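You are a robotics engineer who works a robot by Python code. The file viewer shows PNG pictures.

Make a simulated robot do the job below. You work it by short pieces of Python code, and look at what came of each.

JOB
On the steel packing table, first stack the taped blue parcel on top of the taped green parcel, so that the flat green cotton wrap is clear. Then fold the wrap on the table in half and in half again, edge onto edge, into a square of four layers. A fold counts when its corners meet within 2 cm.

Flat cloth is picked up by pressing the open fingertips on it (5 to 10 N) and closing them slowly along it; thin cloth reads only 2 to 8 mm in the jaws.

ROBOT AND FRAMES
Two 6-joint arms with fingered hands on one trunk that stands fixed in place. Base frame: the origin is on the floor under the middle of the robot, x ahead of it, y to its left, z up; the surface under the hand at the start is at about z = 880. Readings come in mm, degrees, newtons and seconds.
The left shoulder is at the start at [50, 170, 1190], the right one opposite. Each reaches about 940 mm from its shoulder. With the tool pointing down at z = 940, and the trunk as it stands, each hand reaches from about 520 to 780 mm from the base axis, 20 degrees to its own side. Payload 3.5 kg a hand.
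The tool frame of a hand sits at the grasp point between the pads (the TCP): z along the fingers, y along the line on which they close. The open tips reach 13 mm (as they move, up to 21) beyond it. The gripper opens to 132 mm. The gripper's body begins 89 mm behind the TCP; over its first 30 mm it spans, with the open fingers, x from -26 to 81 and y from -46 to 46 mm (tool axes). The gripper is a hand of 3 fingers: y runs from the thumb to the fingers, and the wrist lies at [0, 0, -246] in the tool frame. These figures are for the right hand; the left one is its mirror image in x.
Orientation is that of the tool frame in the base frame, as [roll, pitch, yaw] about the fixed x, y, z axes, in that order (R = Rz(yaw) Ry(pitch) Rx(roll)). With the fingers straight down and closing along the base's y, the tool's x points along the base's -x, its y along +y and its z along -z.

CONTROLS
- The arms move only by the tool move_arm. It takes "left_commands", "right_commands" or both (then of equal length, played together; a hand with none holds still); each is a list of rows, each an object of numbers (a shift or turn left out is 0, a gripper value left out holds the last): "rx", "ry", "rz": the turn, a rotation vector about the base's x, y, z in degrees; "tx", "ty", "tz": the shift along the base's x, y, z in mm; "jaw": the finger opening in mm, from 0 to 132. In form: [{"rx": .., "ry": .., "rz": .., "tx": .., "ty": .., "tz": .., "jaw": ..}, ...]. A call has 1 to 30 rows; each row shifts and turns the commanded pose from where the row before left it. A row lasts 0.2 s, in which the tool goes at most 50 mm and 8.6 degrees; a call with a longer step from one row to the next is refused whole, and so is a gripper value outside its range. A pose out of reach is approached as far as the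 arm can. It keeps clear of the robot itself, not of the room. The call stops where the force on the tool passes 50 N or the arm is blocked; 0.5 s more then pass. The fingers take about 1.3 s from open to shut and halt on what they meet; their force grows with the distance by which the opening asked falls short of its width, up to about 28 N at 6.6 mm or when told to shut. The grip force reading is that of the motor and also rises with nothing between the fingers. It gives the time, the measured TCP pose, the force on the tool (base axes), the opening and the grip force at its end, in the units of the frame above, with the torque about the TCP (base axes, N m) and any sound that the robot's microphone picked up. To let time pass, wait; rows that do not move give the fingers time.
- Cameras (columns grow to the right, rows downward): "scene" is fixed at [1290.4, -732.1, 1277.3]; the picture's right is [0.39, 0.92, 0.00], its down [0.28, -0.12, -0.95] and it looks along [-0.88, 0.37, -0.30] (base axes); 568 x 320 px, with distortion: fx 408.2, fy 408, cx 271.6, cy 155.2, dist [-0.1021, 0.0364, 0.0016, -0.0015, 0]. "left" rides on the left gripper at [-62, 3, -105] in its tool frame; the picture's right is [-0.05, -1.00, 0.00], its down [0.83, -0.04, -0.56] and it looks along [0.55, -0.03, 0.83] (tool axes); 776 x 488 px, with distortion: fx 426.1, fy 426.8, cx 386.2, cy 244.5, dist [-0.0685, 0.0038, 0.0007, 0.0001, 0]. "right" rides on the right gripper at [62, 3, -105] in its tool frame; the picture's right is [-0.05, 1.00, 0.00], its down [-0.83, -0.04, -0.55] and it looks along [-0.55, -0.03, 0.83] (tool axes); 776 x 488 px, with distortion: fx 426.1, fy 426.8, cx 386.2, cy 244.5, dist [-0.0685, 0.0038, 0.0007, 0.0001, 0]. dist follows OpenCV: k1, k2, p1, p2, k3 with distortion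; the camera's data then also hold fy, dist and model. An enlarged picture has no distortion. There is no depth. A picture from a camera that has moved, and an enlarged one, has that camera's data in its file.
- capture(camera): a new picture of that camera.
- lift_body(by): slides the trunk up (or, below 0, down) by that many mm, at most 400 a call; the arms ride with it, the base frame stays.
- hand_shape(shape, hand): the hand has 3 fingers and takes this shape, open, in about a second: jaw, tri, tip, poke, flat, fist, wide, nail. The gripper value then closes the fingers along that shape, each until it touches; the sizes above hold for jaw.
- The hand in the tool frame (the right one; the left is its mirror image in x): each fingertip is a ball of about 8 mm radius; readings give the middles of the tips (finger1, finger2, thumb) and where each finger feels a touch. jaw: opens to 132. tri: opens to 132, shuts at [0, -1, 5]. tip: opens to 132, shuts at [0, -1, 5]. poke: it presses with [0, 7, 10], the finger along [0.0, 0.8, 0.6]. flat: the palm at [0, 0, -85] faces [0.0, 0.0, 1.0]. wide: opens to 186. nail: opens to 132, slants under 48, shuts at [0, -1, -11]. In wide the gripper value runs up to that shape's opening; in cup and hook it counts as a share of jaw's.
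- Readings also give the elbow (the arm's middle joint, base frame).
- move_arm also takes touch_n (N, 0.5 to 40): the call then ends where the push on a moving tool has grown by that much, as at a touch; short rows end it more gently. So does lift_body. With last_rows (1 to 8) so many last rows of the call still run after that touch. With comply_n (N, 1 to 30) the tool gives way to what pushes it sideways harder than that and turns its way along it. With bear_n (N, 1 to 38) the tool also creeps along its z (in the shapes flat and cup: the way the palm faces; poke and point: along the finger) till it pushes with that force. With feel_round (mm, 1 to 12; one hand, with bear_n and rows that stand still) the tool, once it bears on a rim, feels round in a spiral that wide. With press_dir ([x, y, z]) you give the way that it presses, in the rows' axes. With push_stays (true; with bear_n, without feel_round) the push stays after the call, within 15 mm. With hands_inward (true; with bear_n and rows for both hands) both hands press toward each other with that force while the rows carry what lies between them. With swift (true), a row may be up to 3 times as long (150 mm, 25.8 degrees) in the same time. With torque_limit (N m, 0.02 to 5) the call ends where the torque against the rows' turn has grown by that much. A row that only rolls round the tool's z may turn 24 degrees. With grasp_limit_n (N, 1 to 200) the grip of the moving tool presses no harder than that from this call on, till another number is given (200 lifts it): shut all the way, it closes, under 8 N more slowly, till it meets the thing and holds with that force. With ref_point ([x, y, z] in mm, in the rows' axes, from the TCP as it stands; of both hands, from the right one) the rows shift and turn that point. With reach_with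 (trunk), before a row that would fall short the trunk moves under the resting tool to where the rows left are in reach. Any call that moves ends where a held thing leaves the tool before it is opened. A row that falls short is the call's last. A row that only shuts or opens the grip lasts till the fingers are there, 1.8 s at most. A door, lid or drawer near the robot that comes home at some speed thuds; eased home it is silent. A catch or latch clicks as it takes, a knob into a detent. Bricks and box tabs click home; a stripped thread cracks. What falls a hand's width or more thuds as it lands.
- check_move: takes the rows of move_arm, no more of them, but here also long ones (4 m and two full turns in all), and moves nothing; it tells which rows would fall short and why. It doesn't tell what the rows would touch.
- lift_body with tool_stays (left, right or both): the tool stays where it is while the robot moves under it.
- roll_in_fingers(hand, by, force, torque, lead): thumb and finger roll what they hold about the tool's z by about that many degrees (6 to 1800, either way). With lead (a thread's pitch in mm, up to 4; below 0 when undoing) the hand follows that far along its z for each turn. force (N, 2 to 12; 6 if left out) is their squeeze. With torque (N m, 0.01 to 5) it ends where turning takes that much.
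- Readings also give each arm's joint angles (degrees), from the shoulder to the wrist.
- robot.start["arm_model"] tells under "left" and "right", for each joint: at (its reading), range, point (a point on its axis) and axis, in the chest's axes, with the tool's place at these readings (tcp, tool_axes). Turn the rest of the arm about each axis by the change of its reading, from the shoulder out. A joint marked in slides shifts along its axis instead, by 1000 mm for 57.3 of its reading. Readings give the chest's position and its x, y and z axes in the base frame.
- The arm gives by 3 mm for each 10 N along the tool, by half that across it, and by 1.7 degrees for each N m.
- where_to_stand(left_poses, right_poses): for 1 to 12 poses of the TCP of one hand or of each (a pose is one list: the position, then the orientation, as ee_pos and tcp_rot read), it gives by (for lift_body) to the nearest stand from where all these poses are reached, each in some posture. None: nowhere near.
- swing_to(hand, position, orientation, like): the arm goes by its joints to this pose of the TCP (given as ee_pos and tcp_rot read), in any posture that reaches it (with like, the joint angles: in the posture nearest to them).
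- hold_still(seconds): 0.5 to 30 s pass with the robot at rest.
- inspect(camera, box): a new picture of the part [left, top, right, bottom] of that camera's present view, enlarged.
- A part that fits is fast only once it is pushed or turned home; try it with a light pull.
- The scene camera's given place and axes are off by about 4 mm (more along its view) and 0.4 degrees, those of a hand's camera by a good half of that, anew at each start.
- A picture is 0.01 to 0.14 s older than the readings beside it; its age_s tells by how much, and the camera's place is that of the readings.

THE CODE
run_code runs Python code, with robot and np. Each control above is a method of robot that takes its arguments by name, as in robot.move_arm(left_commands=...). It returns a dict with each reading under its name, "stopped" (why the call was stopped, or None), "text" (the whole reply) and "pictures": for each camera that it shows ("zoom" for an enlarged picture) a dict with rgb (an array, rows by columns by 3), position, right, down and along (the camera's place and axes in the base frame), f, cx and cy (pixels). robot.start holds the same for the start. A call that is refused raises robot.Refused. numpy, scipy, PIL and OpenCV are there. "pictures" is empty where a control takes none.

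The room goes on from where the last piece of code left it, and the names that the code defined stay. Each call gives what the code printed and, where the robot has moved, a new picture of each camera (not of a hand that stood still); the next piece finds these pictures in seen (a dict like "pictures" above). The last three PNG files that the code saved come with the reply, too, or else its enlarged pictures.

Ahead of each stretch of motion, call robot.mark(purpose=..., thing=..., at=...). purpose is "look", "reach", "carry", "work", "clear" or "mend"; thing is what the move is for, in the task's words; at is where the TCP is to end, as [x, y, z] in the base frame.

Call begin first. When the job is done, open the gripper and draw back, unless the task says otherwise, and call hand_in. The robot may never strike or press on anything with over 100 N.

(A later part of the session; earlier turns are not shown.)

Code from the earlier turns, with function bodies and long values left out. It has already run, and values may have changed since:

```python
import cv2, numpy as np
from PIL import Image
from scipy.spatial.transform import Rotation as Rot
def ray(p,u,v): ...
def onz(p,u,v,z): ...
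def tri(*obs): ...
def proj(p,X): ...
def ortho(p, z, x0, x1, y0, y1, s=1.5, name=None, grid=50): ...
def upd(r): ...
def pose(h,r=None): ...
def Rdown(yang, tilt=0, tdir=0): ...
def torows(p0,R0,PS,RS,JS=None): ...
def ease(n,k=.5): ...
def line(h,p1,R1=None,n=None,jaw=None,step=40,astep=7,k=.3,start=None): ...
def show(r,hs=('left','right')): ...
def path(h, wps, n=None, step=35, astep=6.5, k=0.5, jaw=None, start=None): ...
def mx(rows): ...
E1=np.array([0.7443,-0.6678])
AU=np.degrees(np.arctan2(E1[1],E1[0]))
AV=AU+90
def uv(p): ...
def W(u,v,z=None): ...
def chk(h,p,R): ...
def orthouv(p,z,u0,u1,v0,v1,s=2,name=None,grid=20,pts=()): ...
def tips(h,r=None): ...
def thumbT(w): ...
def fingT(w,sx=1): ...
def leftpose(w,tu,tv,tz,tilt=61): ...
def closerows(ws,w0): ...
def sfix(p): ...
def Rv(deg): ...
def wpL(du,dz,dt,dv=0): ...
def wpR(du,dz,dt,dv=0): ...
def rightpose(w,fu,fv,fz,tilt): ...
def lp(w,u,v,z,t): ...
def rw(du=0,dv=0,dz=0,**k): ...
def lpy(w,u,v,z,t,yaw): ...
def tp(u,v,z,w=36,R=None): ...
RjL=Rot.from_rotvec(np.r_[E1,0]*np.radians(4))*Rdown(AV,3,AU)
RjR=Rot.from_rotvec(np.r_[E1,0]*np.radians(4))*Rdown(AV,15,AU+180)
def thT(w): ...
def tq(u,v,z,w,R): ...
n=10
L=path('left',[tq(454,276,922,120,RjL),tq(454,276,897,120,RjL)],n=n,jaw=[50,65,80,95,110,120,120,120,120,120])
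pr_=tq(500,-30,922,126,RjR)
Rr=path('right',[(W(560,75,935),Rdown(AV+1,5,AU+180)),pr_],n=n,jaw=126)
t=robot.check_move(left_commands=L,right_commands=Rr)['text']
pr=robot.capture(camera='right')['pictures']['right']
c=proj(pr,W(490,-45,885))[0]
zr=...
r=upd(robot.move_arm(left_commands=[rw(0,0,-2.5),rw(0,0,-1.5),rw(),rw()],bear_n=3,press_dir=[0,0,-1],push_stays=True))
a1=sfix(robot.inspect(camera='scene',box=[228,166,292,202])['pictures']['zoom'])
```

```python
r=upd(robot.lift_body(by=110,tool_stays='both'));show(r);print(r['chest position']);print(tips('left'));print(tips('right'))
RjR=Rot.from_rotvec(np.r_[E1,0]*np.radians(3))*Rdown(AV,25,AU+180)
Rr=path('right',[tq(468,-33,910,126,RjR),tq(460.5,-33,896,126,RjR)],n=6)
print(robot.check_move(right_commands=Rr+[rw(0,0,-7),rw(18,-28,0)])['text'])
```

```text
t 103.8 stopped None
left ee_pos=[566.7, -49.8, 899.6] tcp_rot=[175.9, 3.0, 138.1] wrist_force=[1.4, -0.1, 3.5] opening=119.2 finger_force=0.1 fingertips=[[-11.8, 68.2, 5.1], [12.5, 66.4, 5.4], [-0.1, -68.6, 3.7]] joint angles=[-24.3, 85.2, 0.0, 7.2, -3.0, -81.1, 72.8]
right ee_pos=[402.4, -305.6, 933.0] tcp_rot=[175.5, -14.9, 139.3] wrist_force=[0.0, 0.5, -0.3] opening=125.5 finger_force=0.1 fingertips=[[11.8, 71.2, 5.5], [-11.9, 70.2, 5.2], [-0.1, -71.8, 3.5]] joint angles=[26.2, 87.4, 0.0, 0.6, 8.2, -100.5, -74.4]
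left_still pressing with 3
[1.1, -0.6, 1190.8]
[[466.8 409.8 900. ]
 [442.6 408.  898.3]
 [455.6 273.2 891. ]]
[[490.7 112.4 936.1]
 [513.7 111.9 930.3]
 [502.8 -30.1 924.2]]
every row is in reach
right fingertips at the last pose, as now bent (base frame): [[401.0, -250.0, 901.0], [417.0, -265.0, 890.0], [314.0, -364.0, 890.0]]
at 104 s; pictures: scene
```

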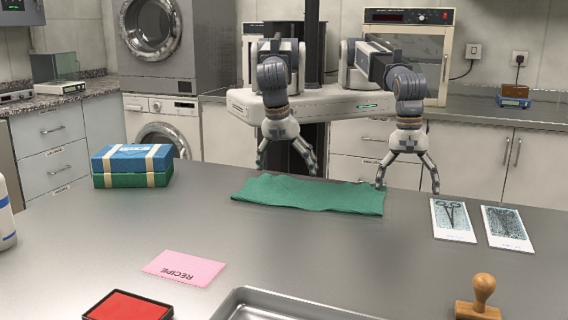

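```python
RjR=Rot.from_rotvec(np.r_[E1,0]*np.radians(7))*Rdown(AV,26.5,AU+180)
Rr=path('right',[tq(468,-33,910,126,RjR),tq(460.5,-33,895,126,RjR)],n=7)
t=robot.check_move(right_commands=Rr+[rw(0,0,-6),rw(18,-28,0)])['text'];print(t)
if t.startswith('every row'):
    r=upd(robot.move_arm(right_commands=Rr));show(r,['right']);print(tips('right'))
    zr=robot.inspect(camera='right',box=[20,110,340,320])['pictures']['zoom']
```

```text
every row is in reach
right fingertips at the last pose, as now bent (base frame): [[400.0, -251.0, 911.0], [416.0, -265.0, 900.0], [314.0, -364.0, 890.0]]
t 105.7 stopped None
right ee_pos=[367.7, -280.4, 906.5] tcp_rot=[172.2, -26.4, 141.6] wrist_force=[0.7, -0.8, -0.2] opening=125.5 finger_force=0.1 fingertips=[[11.8, 71.2, 5.5], [-11.9, 70.2, 5.2], [-0.1, -71.8, 3.5]] joint angles=[28.0, 81.6, 0.0, 1.0, 12.7, -105.9, -77.0]
left_still pressing with 3
right joints allow a turn about the tool's z of [240.0, -90.0]
[[447.9 107.5 915.5]
 [469.2 107.7 905.1]
 [459.5 -34.  894.6]]
at 106 s; pictures: scene, right, 224_zoom.png
```

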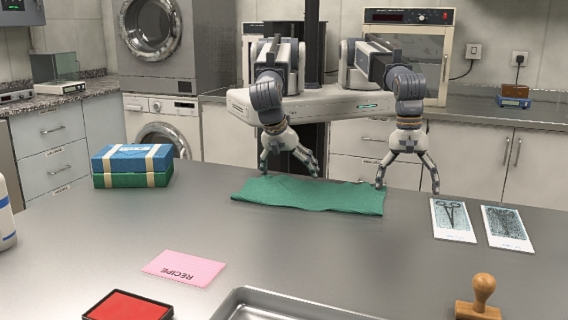

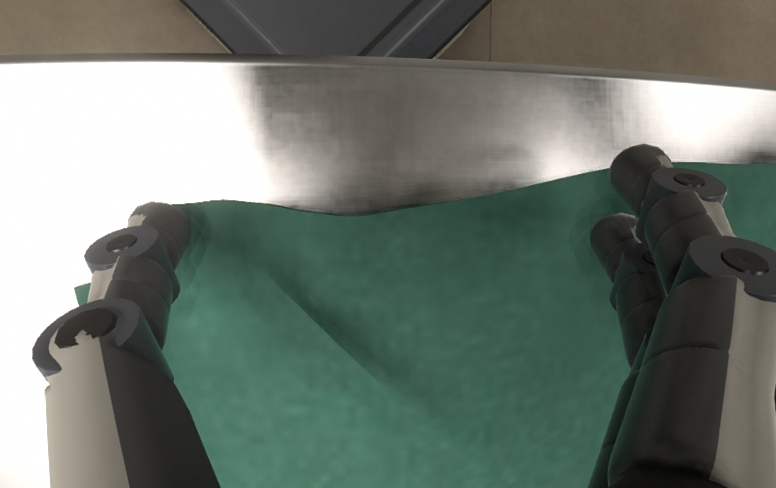

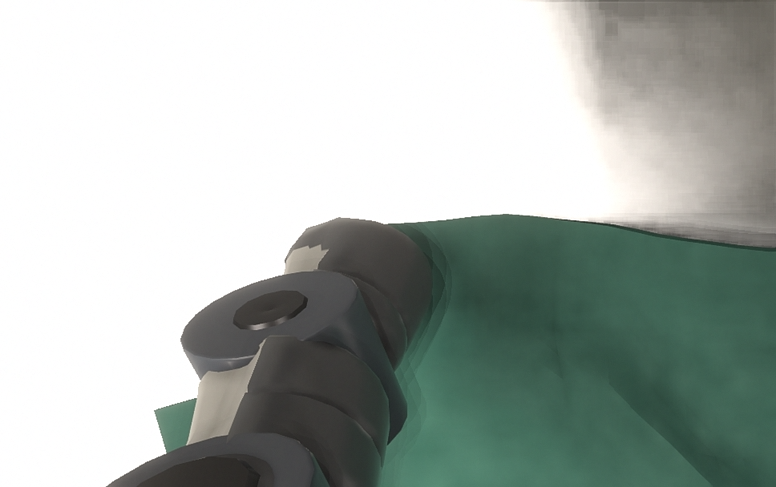

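```python
r=upd(robot.move_arm(right_commands=[rw(1,2,-3),rw(0,0,-1.5),rw(),rw(),rw()],bear_n=2.5,press_dir=[0,0,-1]));show(r,['right']);print(tips('right'))
r=upd(robot.move_arm(right_commands=[rw(1.5,-3),rw(2.5,-4.5),rw(3,-4.5),rw(3,-4.5),rw(2.5,-3.5)],bear_n=2.5,press_dir=[0,0,-1]));show(r);print(tips('right'))
zc=sfix(robot.inspect(camera='scene',box=[215,160,400,240])['pictures']['zoom'])
Image.fromarray(zc['rgb']).resize((1136,638),Image.LANCZOS).save('o6.png')
```

```text
t 106.9 stopped None
right ee_pos=[368.4, -279.7, 903.1] tcp_rot=[172.4, -26.4, 141.5] wrist_force=[-0.1, 0.5, 4.1] opening=125.5 finger_force=0.2 fingertips=[[11.8, 71.2, 5.5], [-11.9, 70.2, 5.2], [-0.1, -71.8, 3.5]] joint angles=[27.7, 80.9, 0.0, 1.1, 12.6, -105.2, -76.7]
left_mean force [0.67, 0.0, 2.98]
left_still pressing with 3
right_mean force [-0.15, -0.11, 1.76]
right_touch [None, None, [-5.4, -80.1, 11.9]]
right joints allow a turn about the tool's z of [240.0, -90.0]
[[448.  108.5 911.9]
 [469.3 108.7 901.5]
 [459.5 -33.1 891.4]]
t 108.4 stopped None
left ee_pos=[566.4, -49.9, 899.6] tcp_rot=[175.9, 2.9, 138.1] wrist_force=[0.4, -0.1, 2.0] opening=119.2 finger_force=0.1 fingertips=[[-11.8, 68.2, 5.1], [12.5, 66.4, 5.4], [-0.1, -68.6, 3.7]] joint angles=[-24.3, 85.2, 0.0, 7.2, -3.0, -81.1, 72.9]
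right ee_pos=[366.5, -303.8, 903.3] tcp_rot=[172.4, -26.4, 141.5] wrist_force=[0.0, 0.5, 2.0] opening=125.0 finger_force=0.0 fingertips=[[11.8, 71.2, 5.5], [-11.9, 70.2, 5.2], [-0.1, -71.8, 3.5]] joint angles=[30.6, 81.1, 0.0, 1.5, 11.4, -106.0, -79.6]
left_still pressing with 3
right_touch [None, None, [-5.2, -80.0, 12.1]]
right joints allow a turn about the tool's z of [250.0, -90.0]
[[462.6  89.3 912.1]
 [484.   89.5 901.7]
 [474.2 -52.3 891.6]]
at 108 s; pictures: scene, right, o6.png
```

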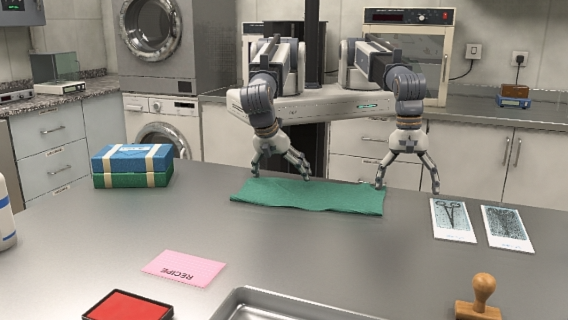

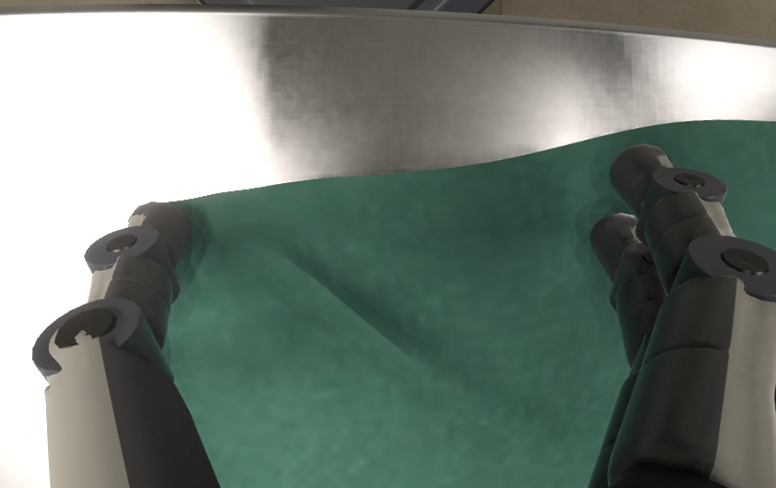

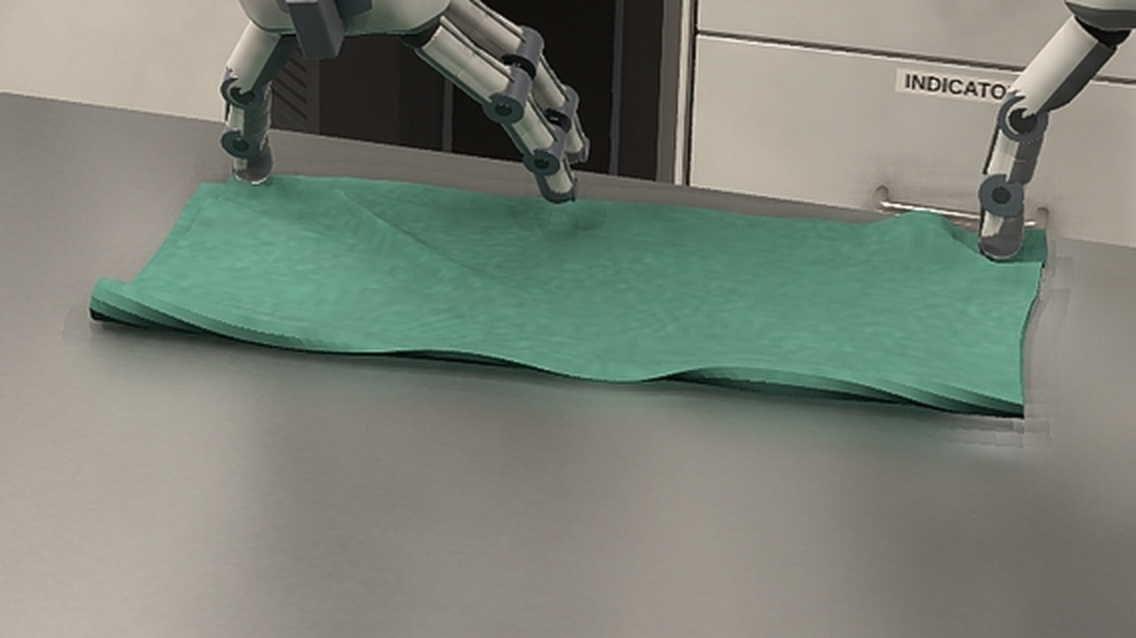

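```python
a1=sfix(robot.inspect(camera='scene',box=[236,172,276,195])['pictures']['zoom'])
Image.fromarray(a1['rgb']).resize((1136,638),Image.LANCZOS).save('o5.png')
print('D',uv(onz(zc,101.5,91.5,881)))
for q in [(467,-61,883),(484,-71,881),(474.2,-52.3,882.6)]: print(q,proj(a1,W(*q))*2)
```

```text
D [483.8 -73.6 881. ]
(467, -61, 883) [[534.3 109.6]]
(484, -71, 881) [[376.7 174.7]]
(474.2, -52.3, 882.6) [[590.5 147.9]]
at 108 s; pictures: o5.png
```

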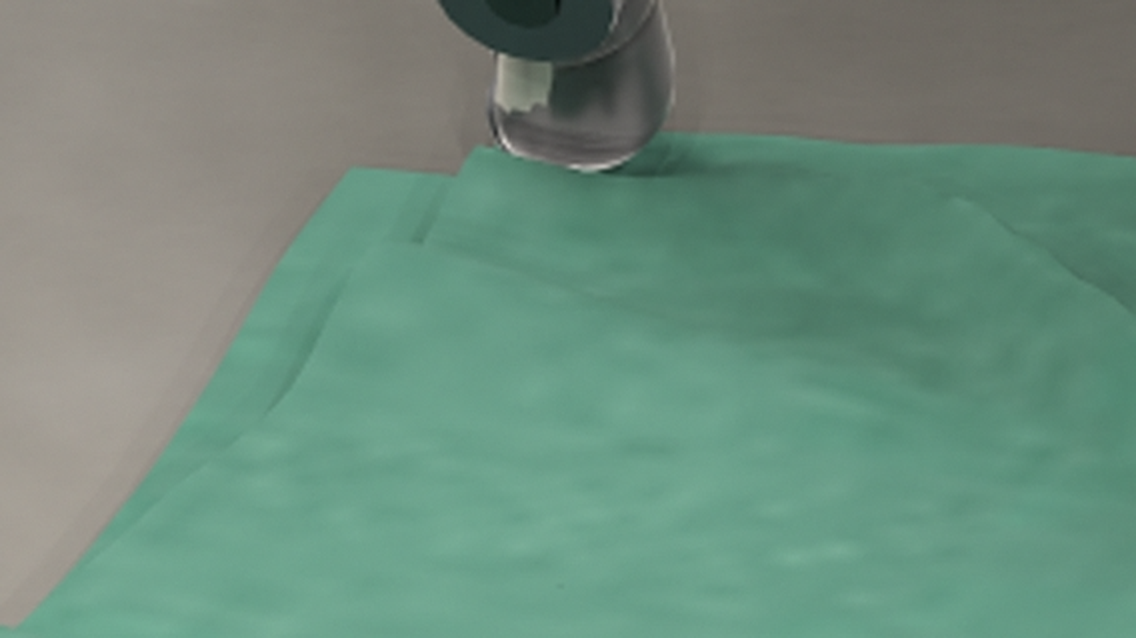

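```python
print('A',uv(onz(a1,239,74,882.5)),'D',uv(onz(a1,175,84,881)))
r=upd(robot.move_arm(right_commands=[rw(0.5,-3),rw(0.7,-3.5),rw(0.7,-3.5),rw(0.5,-2.5)],bear_n=2.5,press_dir=[0,0,-1]));show(r);print(tips('right'))
zc=sfix(robot.inspect(camera='scene',box=[215,160,400,240])['pictures']['zoom'])
Image.fromarray(zc['rgb']).resize((1136,638),Image.LANCZOS).save('o6.png')
a1=sfix(robot.inspect(camera='scene',box=[234,172,274,195])['pictures']['zoom'])
Image.fromarray(a1['rgb']).resize((1136,638),Image.LANCZOS).save('o5.png')
```

```text
A [477.6 -62.8 882.5] D [483.2 -74.1 881. ]
t 109.7 stopped None
left ee_pos=[566.2, -50.0, 899.6] tcp_rot=[176.0, 2.9, 138.1] wrist_force=[-0.1, -0.9, 2.4] opening=119.1 finger_force=0.2 fingertips=[[-11.8, 68.2, 5.1], [12.5, 66.4, 5.4], [0.5, -70.0, 4.2]] joint angles=[-24.3, 85.2, 0.0, 7.2, -3.0, -81.1, 72.9]
right ee_pos=[359.2, -313.1, 902.0] tcp_rot=[172.4, -26.4, 141.5] wrist_force=[0.9, 1.0, 3.9] opening=126.2 finger_force=0.1 fingertips=[[11.8, 71.2, 5.5], [-11.9, 70.2, 5.2], [0.9, -71.8, 4.9]] joint angles=[32.2, 81.1, 0.0, 1.6, 10.7, -106.3, -81.3]
left_still pressing with 3
right_touch [None, None, [-4.6, -78.8, 12.5]]
right joints allow a turn about the tool's z of [250.0, -90.0]
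[[463.4  77.5 910.8]
 [484.7  77.7 900.4]
 [473.4 -64.  889.5]]
at 110 s; pictures: scene, right, o6.png, o5.png
```

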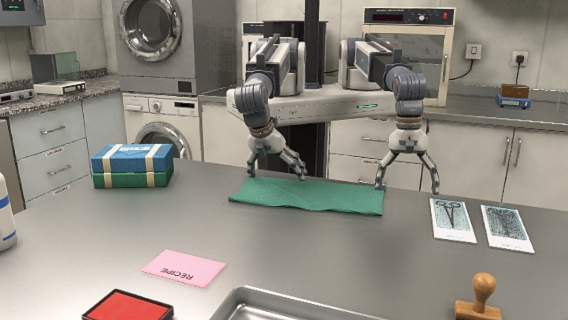

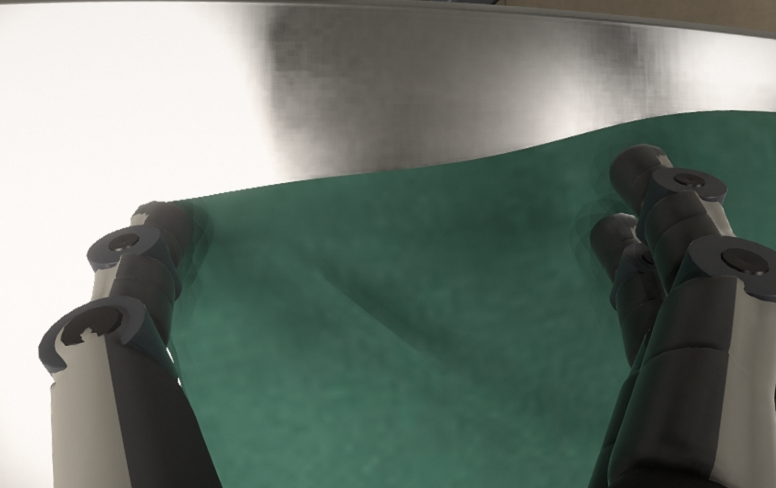

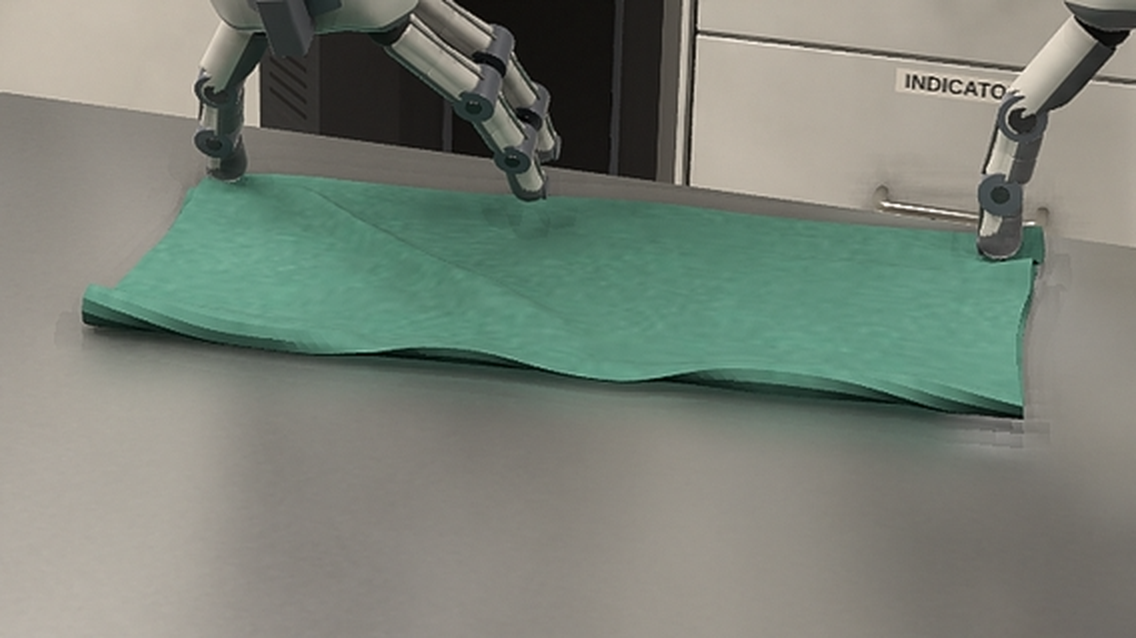

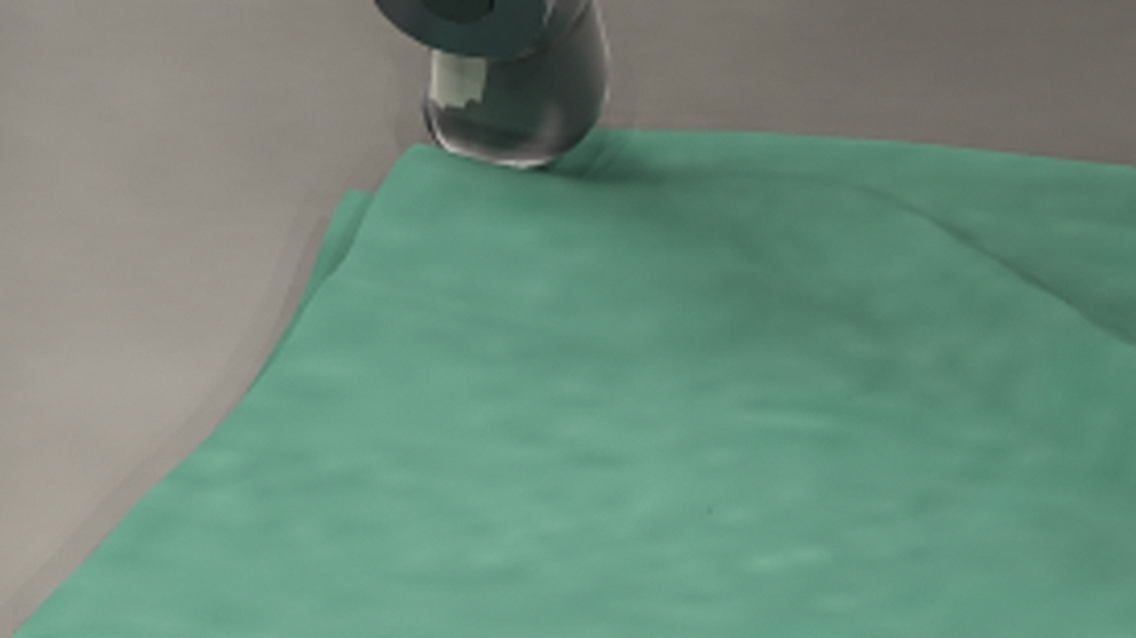

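```python
print('A',uv(onz(a1,207,72,882.5)),'D',uv(onz(a1,173,96,881)))
RjR2=Rot.from_rotvec(np.r_[E1,0]*np.radians(4))*Rdown(AV+5,0,AU+180)
robot.mark(purpose='work',thing='crease of the green cotton wrap, to press it flat',at=list(map(float,tq(645,-48,892,126,RjR2)[0])))
p0,R0=pose('right');q=uv(p0)
Rr=[rw(0,2,1),rw(0,0.5,4),rw(2,0,8)]
Rr+=path('right',[tq(540,-58,922,126,Rot.from_rotvec(np.r_[E1,0]*np.radians(6))*Rdown(AV+2,15,AU+180)),tq(632,-48,914,126,RjR2)],n=9,start=(W(q[0]+2,q[1]+2.5,q[2]+13),R0))
t=robot.check_move(right_commands=Rr)['text'];print(t.split('\n')[0],mx(Rr))
if t.startswith('every row'):
    r=upd(robot.move_arm(right_commands=Rr));show(r);print(tips('right'))
    pr=robot.capture(camera='right')['pictures']['right']
    zr=robot.inspect(camera='right',box=[40,110,360,320])['pictures']['zoom']
    a1=sfix(robot.inspect(camera='scene',box=[218,170,282,206])['pictures']['zoom'])
    Image.fromarray(zr['rgb']).save('o4.png');Image.fromarray(a1['rgb']).resize((1136,638),Image.LANCZOS).save('o5.png')
```

```text
A [480.4 -74.2 882.5] D [491.1 -77.1 881. ]
every row is in reach (12, np.float64(21.07436326491416), np.float64(3.8339113665871376))
t 112.6 stopped None
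left ee_pos=[566.4, -49.7, 899.7] tcp_rot=[176.0, 2.9, 138.1] wrist_force=[0.5, 0.2, 3.0] opening=119.7 finger_force=0.1 fingertips=[[-11.8, 68.2, 5.1], [12.5, 66.4, 5.4], [-0.1, -68.9, 4.5]] joint angles=[-24.2, 85.2, 0.0, 7.1, -3.0, -81.1, 72.8]
right ee_pos=[482.2, -400.7, 922.8] tcp_rot=[176.2, 0.2, 143.2] wrist_force=[-0.2, -1.4, 0.1] opening=125.6 finger_force=0.0 fingertips=[[11.8, 71.2, 5.5], [-11.9, 70.2, 5.2], [-1.3, -71.9, 3.7]] joint angles=[30.0, 87.5, 0.0, 3.8, 3.7, -86.7, -83.4]
left_still pressing with 3
right joints allow a turn about the tool's z of [250.0, -80.0]
[[608.4  93.8 922. ]
 [632.1  94.9 922.3]
 [634.2 -47.3 914.3]]
at 113 s; pictures: scene, right, o4.png, o5.png
```

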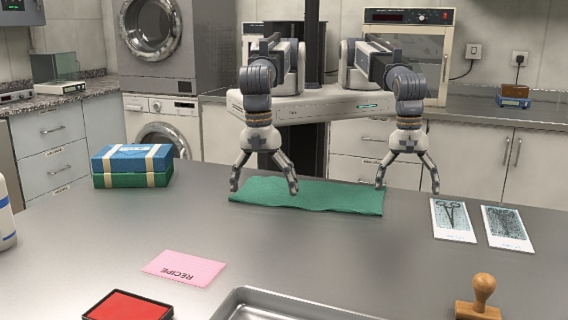

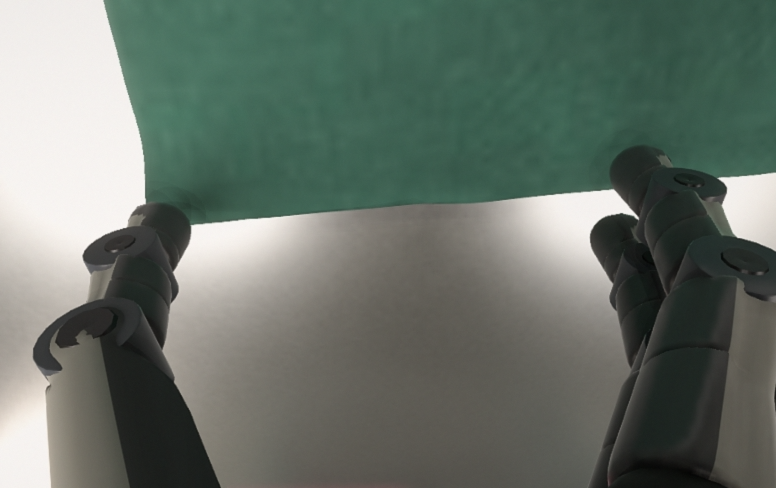

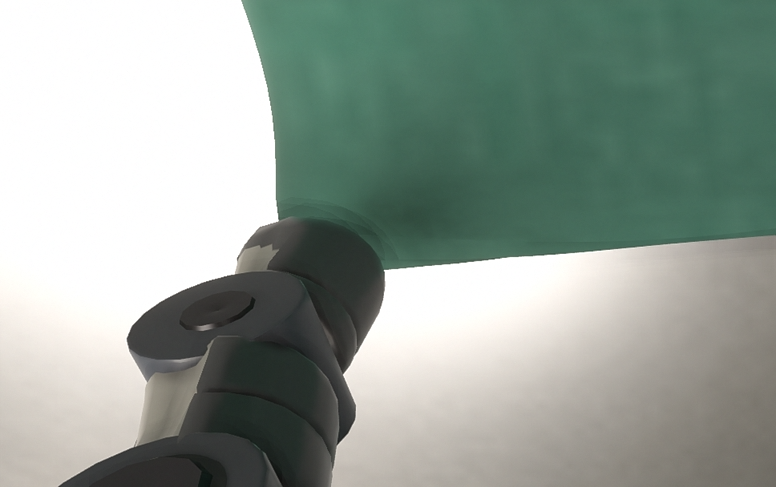

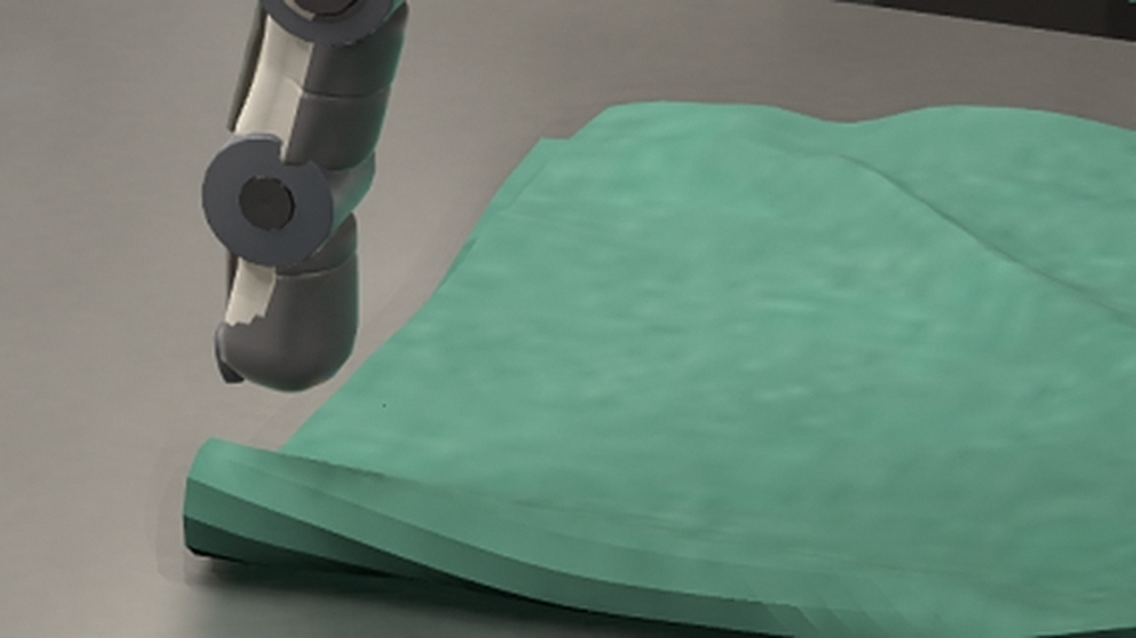

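```python
print('A',uv(onz(a1,305,53.5,884)),uv(onz(a1,305,53.5,888)),'D',uv(onz(a1,270.5,69.5,881)))
print('loop bottom',uv(onz(a1,97,277,882)),'silhouette',[uv(onz(pr,*q,892)) for q in[(192,224),(300,215)]],'side',uv(onz(pr,147,200,892)))
r=upd(robot.move_arm(right_commands=[rw(3,3,-5),rw(2.5,0.5,-5),rw(2.5,0.3,-4),rw(2.5,0.3,-3),rw(2,0.2,-2.5)]));show(r,['right']);print(tips('right'))
r=upd(robot.move_arm(right_commands=[rw(1,0,-1.5),rw(),rw(),rw(),rw()],bear_n=3,press_dir=[0,0,-1]));show(r,['right']);print(tips('right'))
a1=sfix(robot.inspect(camera='scene',box=[218,170,282,206])['pictures']['zoom'])
Image.fromarray(a1['rgb']).resize((1136,638),Image.LANCZOS).save('o5.png')
```

```text
A [472.1 -66.1 884. ] [482.1 -62.1 888. ] D [481.2 -74.  881. ]
loop bottom [643.3 -58.3 882. ] silhouette [array([646. , -45.2, 892. ]), array([642.5,  -6. , 892. ])] side [636.1 -58.9 892. ]
t 114.1 stopped None
right ee_pos=[494.7, -407.7, 902.8] tcp_rot=[176.2, 0.3, 143.2] wrist_force=[0.0, 0.7, 0.0] opening=125.6 finger_force=0.0 fingertips=[[11.8, 71.2, 5.5], [-11.9, 70.2, 5.2], [-1.3, -71.9, 3.7]] joint angles=[29.9, 85.3, 0.0, 4.6, 3.8, -84.5, -83.4]
left_still pressing with 3
right joints allow a turn about the tool's z of [250.0, -80.0]
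[[622.4  97.  902. ]
 [646.1  98.1 902.3]
 [648.2 -44.2 894.3]]
t 115.4 stopped None
right ee_pos=[493.8, -409.1, 898.7] tcp_rot=[176.3, 0.3, 143.1] wrist_force=[0.4, 0.8, 2.3] opening=125.4 finger_force=0.1 fingertips=[[11.8, 71.2, 5.5], [-11.9, 70.2, 5.2], [-1.3, -71.9, 3.7]] joint angles=[30.0, 84.8, 0.0, 4.7, 3.7, -84.0, -83.5]
left_mean force [-0.15, -0.15, 3.04]
left_still pressing with 3
right_mean force [0.34, 0.21, 0.46]
right joints allow a turn about the tool's z of [250.0, -80.0]
[[622.8  95.4 897.7]
 [646.5  96.4 898.1]
 [648.3 -45.9 890.4]]
at 115 s; pictures: scene, right, o5.png
```

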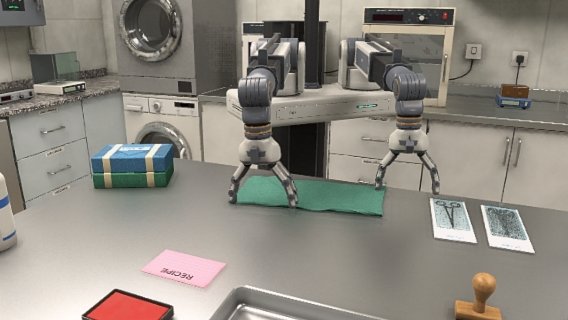

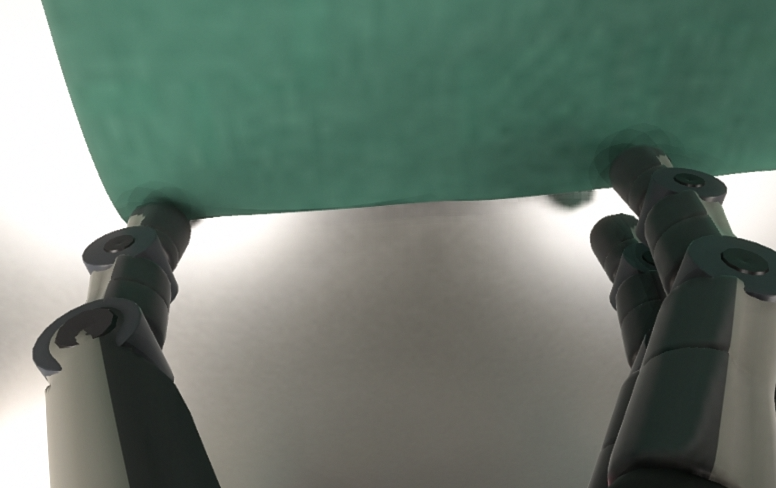

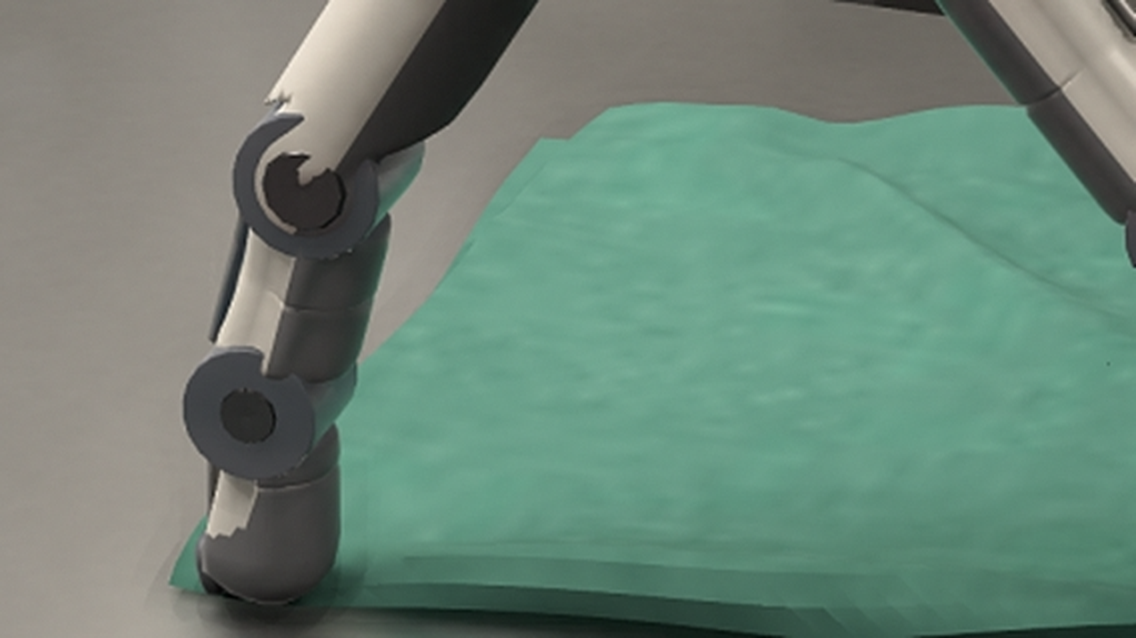

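```python
AL=5.1
def lmid(w,u,v,z,t,yaw=AL):
    # left pose with the middle between thumb and lower finger at (u,v,z)
    p,R,ph=leftpose(w,0,0,0,tilt=t);Q=Rot.from_euler('z',yaw,degrees=True);R=Q*R
    m=(thumbT(w)+fingT(w))/2
    return W(u,v,z)-R.apply(m),R
def vline(u,v0=107): return v0+(u-461)*np.tan(np.radians(AL))
RR3=Rdown(AV+AL)
for t in (25,30,35):
    pl_=lmid(46,487,vline(487),892,t);pr_=(W(610,vline(610),896),RR3)
    L=[rw(0,0,25)]+line('left',pl_[0]+[0,0,25],pl_[1],n=3,start=(pose('left')[0]+[0,0,25],pose('left')[1]),jaw=46)+[rw(0,0,-25)]
    Rr=[rw(0,0,25)]+line('right',pr_[0]+[0,0,25],pr_[1],n=3,start=(pose('right')[0]+[0,0,25],pose('right')[1]),jaw=46)+[rw(0,0,-25)]
    print(t,robot.check_move(left_commands=L,right_commands=Rr)['text'].split('\n')[:2])
```

```text
25 ['left hand would fall short: row 4, 5 (row 4: the arm would meet the other arm; short by 8.0 mm and 1.0 degrees; another posture of the arm reaches the last pose; with reach_with the robot looks for a place from which the rows are in reach)', 'left fingertips at the last pose, as now bent (base frame): [[496.0, -207.0, 903.0], [481.0, -192.0, 892.0], [391.0, -294.0, 888.0]]']
30 ['every row is in reach', 'left fingertips at the last pose, as now bent (base frame): [[495.0, -206.0, 905.0], [481.0, -191.0, 893.0], [391.0, -294.0, 888.0]]']
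35 ['every row is in reach', 'left fingertips at the last pose, as now bent (base frame): [[494.0, -205.0, 907.0], [481.0, -191.0, 893.0], [392.0, -295.0, 887.0]]']
at 115 s; pictures: scene
```

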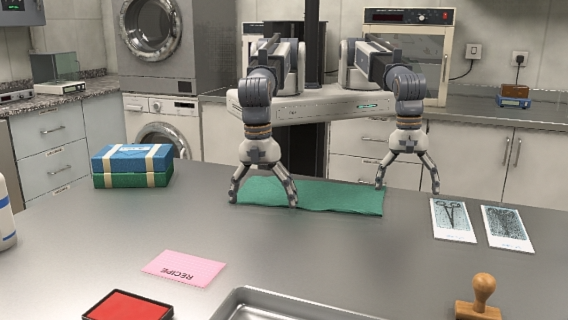

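```python
n=13
pl_=lmid(46,487,vline(487),906,35);pr_=(W(610,vline(610),911),RR3)
pL,RLn=pose('left');pR,RRn=pose('right')
L=[rw(0,0,5),rw(0,-1,12)]+path('left',[(W(468,270,945),lmid(46,0,0,0,16,2)[1]),(pl_[0]+np.r_[W(0,25),22],lmid(46,0,0,0,33)[1]),pl_],n=n-2,start=(pL+np.r_[W(0,-1),17],RLn),jaw=[120,110,95,80,65,55,46,46,46,46,46])
Rr=[rw(0,0,5),rw(0,1,12)]+path('right',[(W(622,70,930),RR3),(W(611,115,922),RR3),pr_],n=n-2,start=(pR+np.r_[W(0,1),17],RRn),jaw=[120,110,95,80,65,55,46,46,46,46,46])
t=robot.check_move(left_commands=L,right_commands=Rr)['text'];print(t.split('\n')[0],mx(L),mx(Rr))
if t.startswith('every row'):
    robot.mark(purpose='reach',thing='middle line of the half-folded green cotton wrap',at=list(map(float,W(610,vline(610),896))))
    r=upd(robot.move_arm(left_commands=L,right_commands=Rr));show(r);print(tips('left'));print(tips('right'))
    zc=sfix(robot.inspect(camera='scene',box=[215,160,400,240])['pictures']['zoom'])
    Image.fromarray(zc['rgb']).resize((1136,638),Image.LANCZOS).save('o6.png')
```

```text
every row is in reach (13, np.float64(31.112779774559463), np.float64(4.8987994634918675)) (13, np.float64(13.944602652503187), np.float64(0.9259304475303237))
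t 118.5 stopped None
left ee_pos=[438.1, -244.1, 911.4] tcp_rot=[173.0, 34.4, 131.4] wrist_force=[-0.3, 0.1, -0.5] opening=46.0 finger_force=0.0 fingertips=[[-11.5, 31.5, 5.1], [12.3, 31.2, 4.7], [-0.2, -31.8, 4.5]] joint angles=[-50.5, 79.9, 0.0, 0.8, -11.4, -46.1, 99.5]
right ee_pos=[534.2, -317.3, 909.8] tcp_rot=[179.6, 0.2, 143.1] wrist_force=[-0.3, -1.2, 0.7] opening=45.3 finger_force=0.2 fingertips=[[11.1, 30.0, 5.1], [-12.1, 29.9, 4.9], [-0.5, -31.9, 4.5]] joint angles=[16.9, 86.1, 0.0, 4.9, 0.3, -85.7, -70.0]
left joints allow a turn about the tool's z of [270.0, -70.0]
right joints allow a turn about the tool's z of [240.0, -100.0]
[[502.9 141.4 916.9]
 [483.2 143.3 903.7]
 [490.3  79.5 904.6]]
[[595.8 149.5 904.9]
 [619.  151.4 905.2]
 [612.8  88.9 905.1]]
at 118 s; pictures: scene, right, left, o6.png
```

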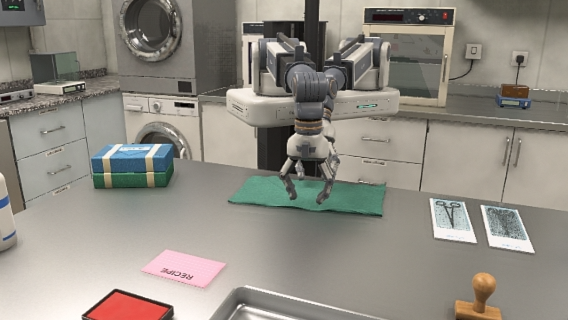

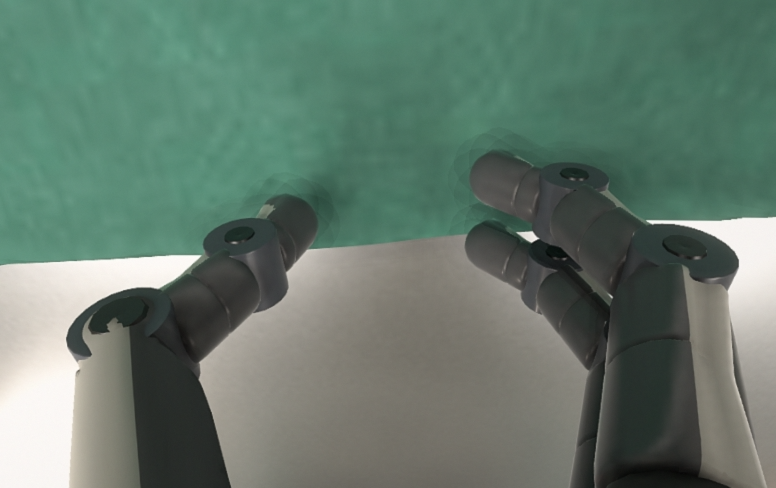

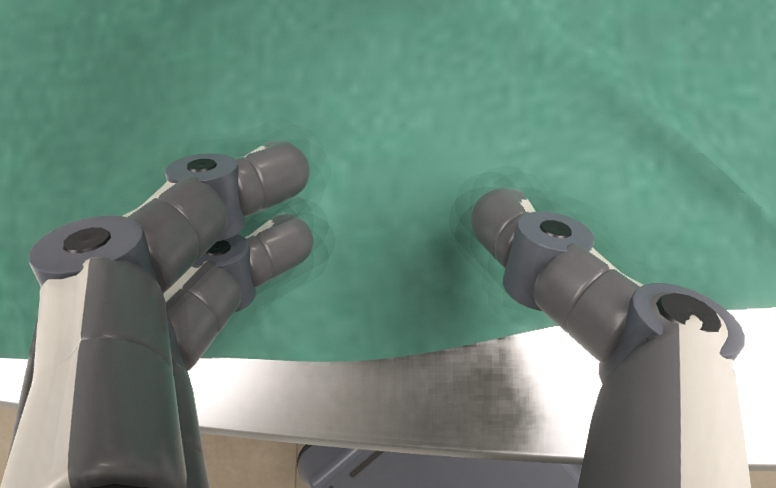

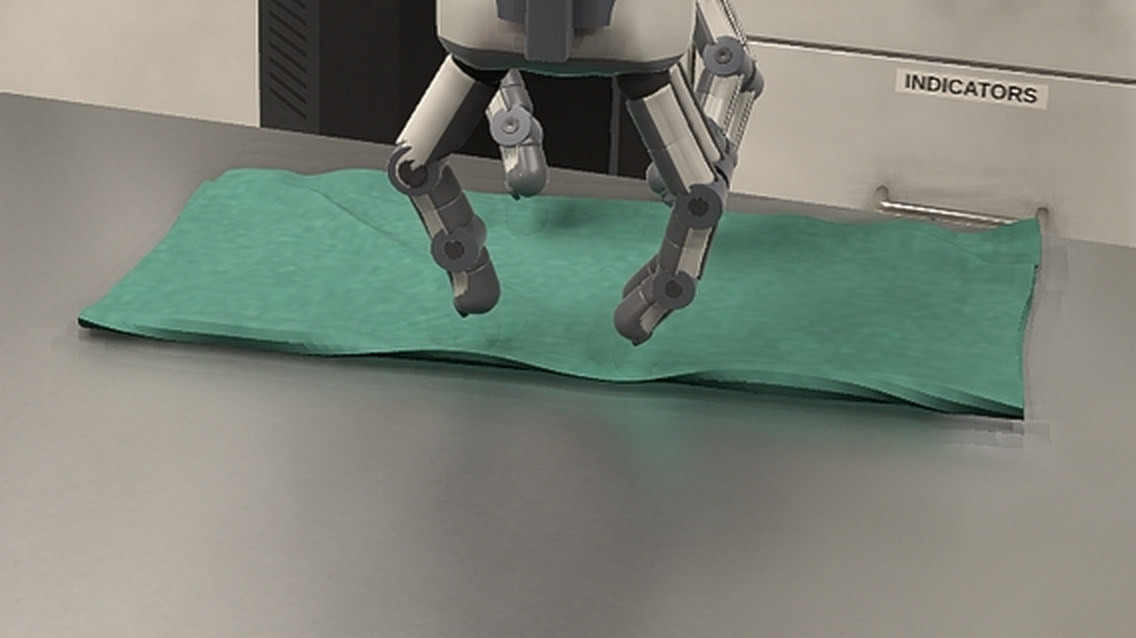

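```python
b1=sfix(robot.inspect(camera='scene',box=[220,170,290,209])['pictures']['zoom'])
b2=sfix(robot.inspect(camera='scene',box=[335,178,405,218])['pictures']['zoom'])
Image.fromarray(b1['rgb']).resize((1136,638),Image.LANCZOS).save('o4.png');Image.fromarray(b2['rgb']).resize((1136,638),Image.LANCZOS).save('o5.png')
pl,pr=seen['left'],seen['right']
print('near edge',[uv(onz(pl,*q,884)) for q in[(10,358),(330,361),(450,348),(550,325),(765,308)]])
print('crease',[uv(onz(pr,*q,885)) for q in[(5,265),(330,248),(450,237),(540,230),(765,218)]])
```

```text
near edge [array([438.5, 265.7, 884. ]), array([441.7, 133.4, 884. ]), array([446.9,  90.7, 884. ]), array([455. ,  55.9, 884. ]), array([460.3, -20.5, 884. ])]
crease [array([647.1, -27.3, 885. ]), array([635.2, 102.9, 885. ]), array([629.2, 146.4, 885. ]), array([625.2, 178.7, 885. ]), array([617. , 264.6, 885. ])]
at 118 s; pictures: o4.png, o5.png
```

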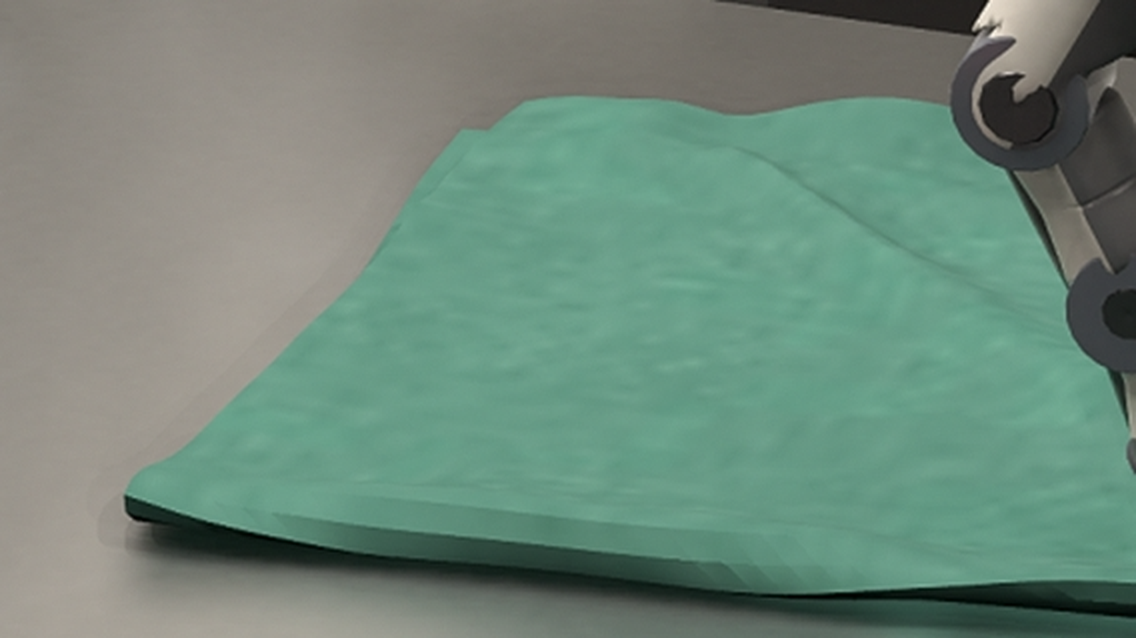

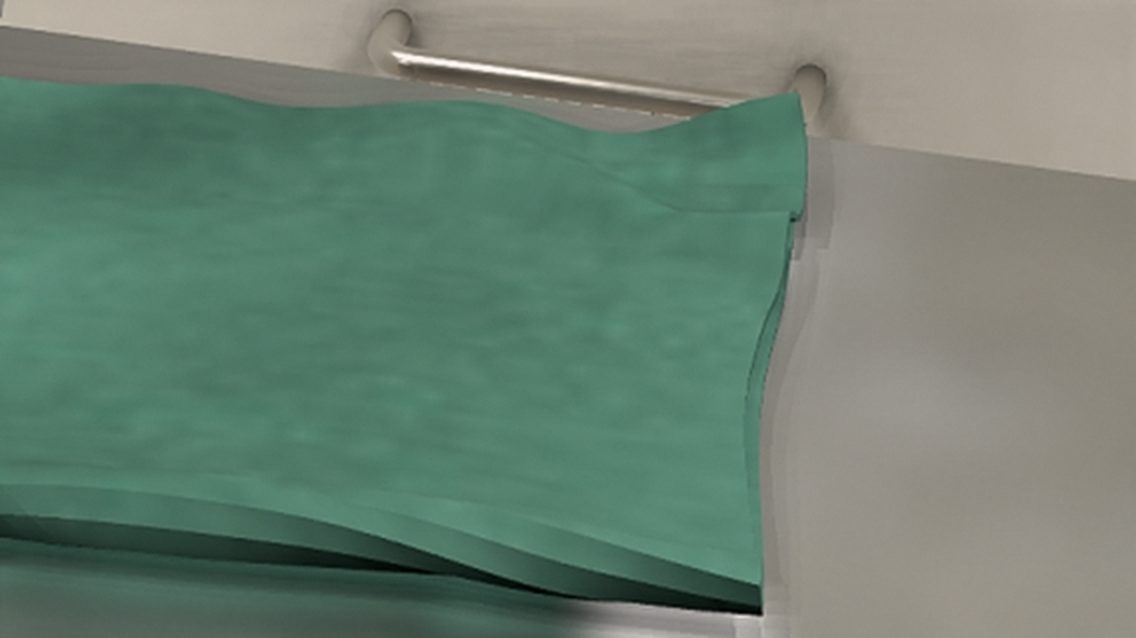

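```python
D_=uv(onz(b1,230.5,64.5,881));A_=uv(onz(b1,262,50.5,886));ER=uv(onz(b1,63,249,887));B_=uv(onz(b2,399,47,895));EL=uv(onz(b2,381,300,885))
print(D_,A_,ER,B_,EL)
ER=np.array([649.5,ER[1]]);EL=np.array([614.5,EL[1]])
for al in (4.3,4.8,5.3,5.8):
  for v0 in (105,107,109):
    a_=np.radians(al);nrm=np.array([-np.sin(a_),np.cos(a_)]);o=np.array([461,v0])
    rf=lambda p:p[:2]-2*((p[:2]-o)@nrm)*nrm
    print(al,v0,'D-B',rf(D_)-B_[:2],'A-B',rf(A_)-B_[:2],'E',rf(ER)-EL)
```

```text
[481.  -74.2 881. ] [477.5 -64.1 886. ] [650.5 -57.6 887. ] [443.3 285.4 895. ] [613.1 293.3 885. ]
4.3 105 D-B [10.7 -0.2] A-B [  8.7 -10.7] E [8.6 0.7]
4.3 107 D-B [10.4  3.8] A-B [ 8.4 -6.7] E [8.3 4.7]
4.3 109 D-B [10.1  7.7] A-B [ 8.1 -2.8] E [8.  8.6]
4.8 105 D-B [ 7.5 -0.4] A-B [  5.7 -10.9] E [5.2 3.5]
4.8 107 D-B [7.2 3.6] A-B [ 5.4 -6.9] E [4.9 7.5]
4.8 109 D-B [6.9 7.6] A-B [ 5.  -2.9] E [ 4.6 11.4]
5.3 105 D-B [ 4.4 -0.6] A-B [  2.8 -11.1] E [1.9 6.2]
5.3 107 D-B [4.  3.4] A-B [ 2.4 -7.2] E [ 1.5 10.2]
5.3 109 D-B [3.7 7.4] A-B [ 2.  -3.2] E [ 1.1 14.2]
5.8 105 D-B [ 1.3 -0.8] A-B [ -0.2 -11.4] E [-1.5  8.9]
5.8 107 D-B [0.9 3.1] A-B [-0.6 -7.5] E [-1.9 12.9]
5.8 109 D-B [0.5 7.1] A-B [-1.  -3.5] E [-2.4 16.8]
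at 118 s; pictures: none, as the robot has not moved
```

```python
L=[rw(0.1,-1.5,-5),rw(0.1,-1,-4),rw(0,0,-2),rw(),rw(),rw()];L[0]['rz']=-0.8
Rr=[rw(0,0.5,-6),rw(0,0,-4),rw(0,0,-2),rw(),rw(),rw()]
r=upd(robot.move_arm(left_commands=L,right_commands=Rr,bear_n=6,press_dir=[0,0,-1]));show(r)
TL,TR=tips('left'),tips('right');print(TL);print(TR);print((TL[1]+TL[2])/2,((TR[0]+TR[1])/2+TR[2])/2,r['left_moment'],r['right_moment'])
```

```text
t 119.9 stopped None
left ee_pos=[435.0, -247.1, 898.3] tcp_rot=[173.0, 34.6, 130.5] wrist_force=[-0.5, -0.5, 5.1] opening=46.2 finger_force=0.1 fingertips=[[-11.5, 31.5, 5.1], [12.3, 31.2, 4.7], [-0.2, -31.8, 4.5]] joint angles=[-50.4, 77.9, 0.0, 1.0, -10.7, -43.8, 98.5]
right ee_pos=[535.4, -315.8, 894.7] tcp_rot=[179.6, 0.3, 143.1] wrist_force=[-0.1, 0.1, 6.1] opening=45.8 finger_force=0.1 fingertips=[[12.3, 31.2, 4.7], [-12.1, 31.4, 5.3], [-0.5, -31.9, 4.5]] joint angles=[16.8, 84.5, 0.0, 5.0, 0.3, -84.0, -69.9]
left_mean force [-0.16, -0.88, 7.62]
left_touch [None, [16.2, 31.0, 14.3], [4.4, -36.4, 13.8]]
right_mean force [0.35, 0.09, 7.35]
left joints allow a turn about the tool's z of [270.0, -70.0]
right joints allow a turn about the tool's z of [240.0, -100.0]
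[[503.1 136.8 903.8]
 [483.4 139.1 890.6]
 [489.5  75.2 891.5]]
[[594.4 152.5 890.2]
 [618.7 154.9 889.7]
 [612.7  90.8 890. ]]
[486.5 107.2 891.1] [609.6 122.2 889.9] [-0.09, 0.08, 0.01] [-0.02, 0.0, 0.01]
at 120 s; pictures: scene, right, left
```

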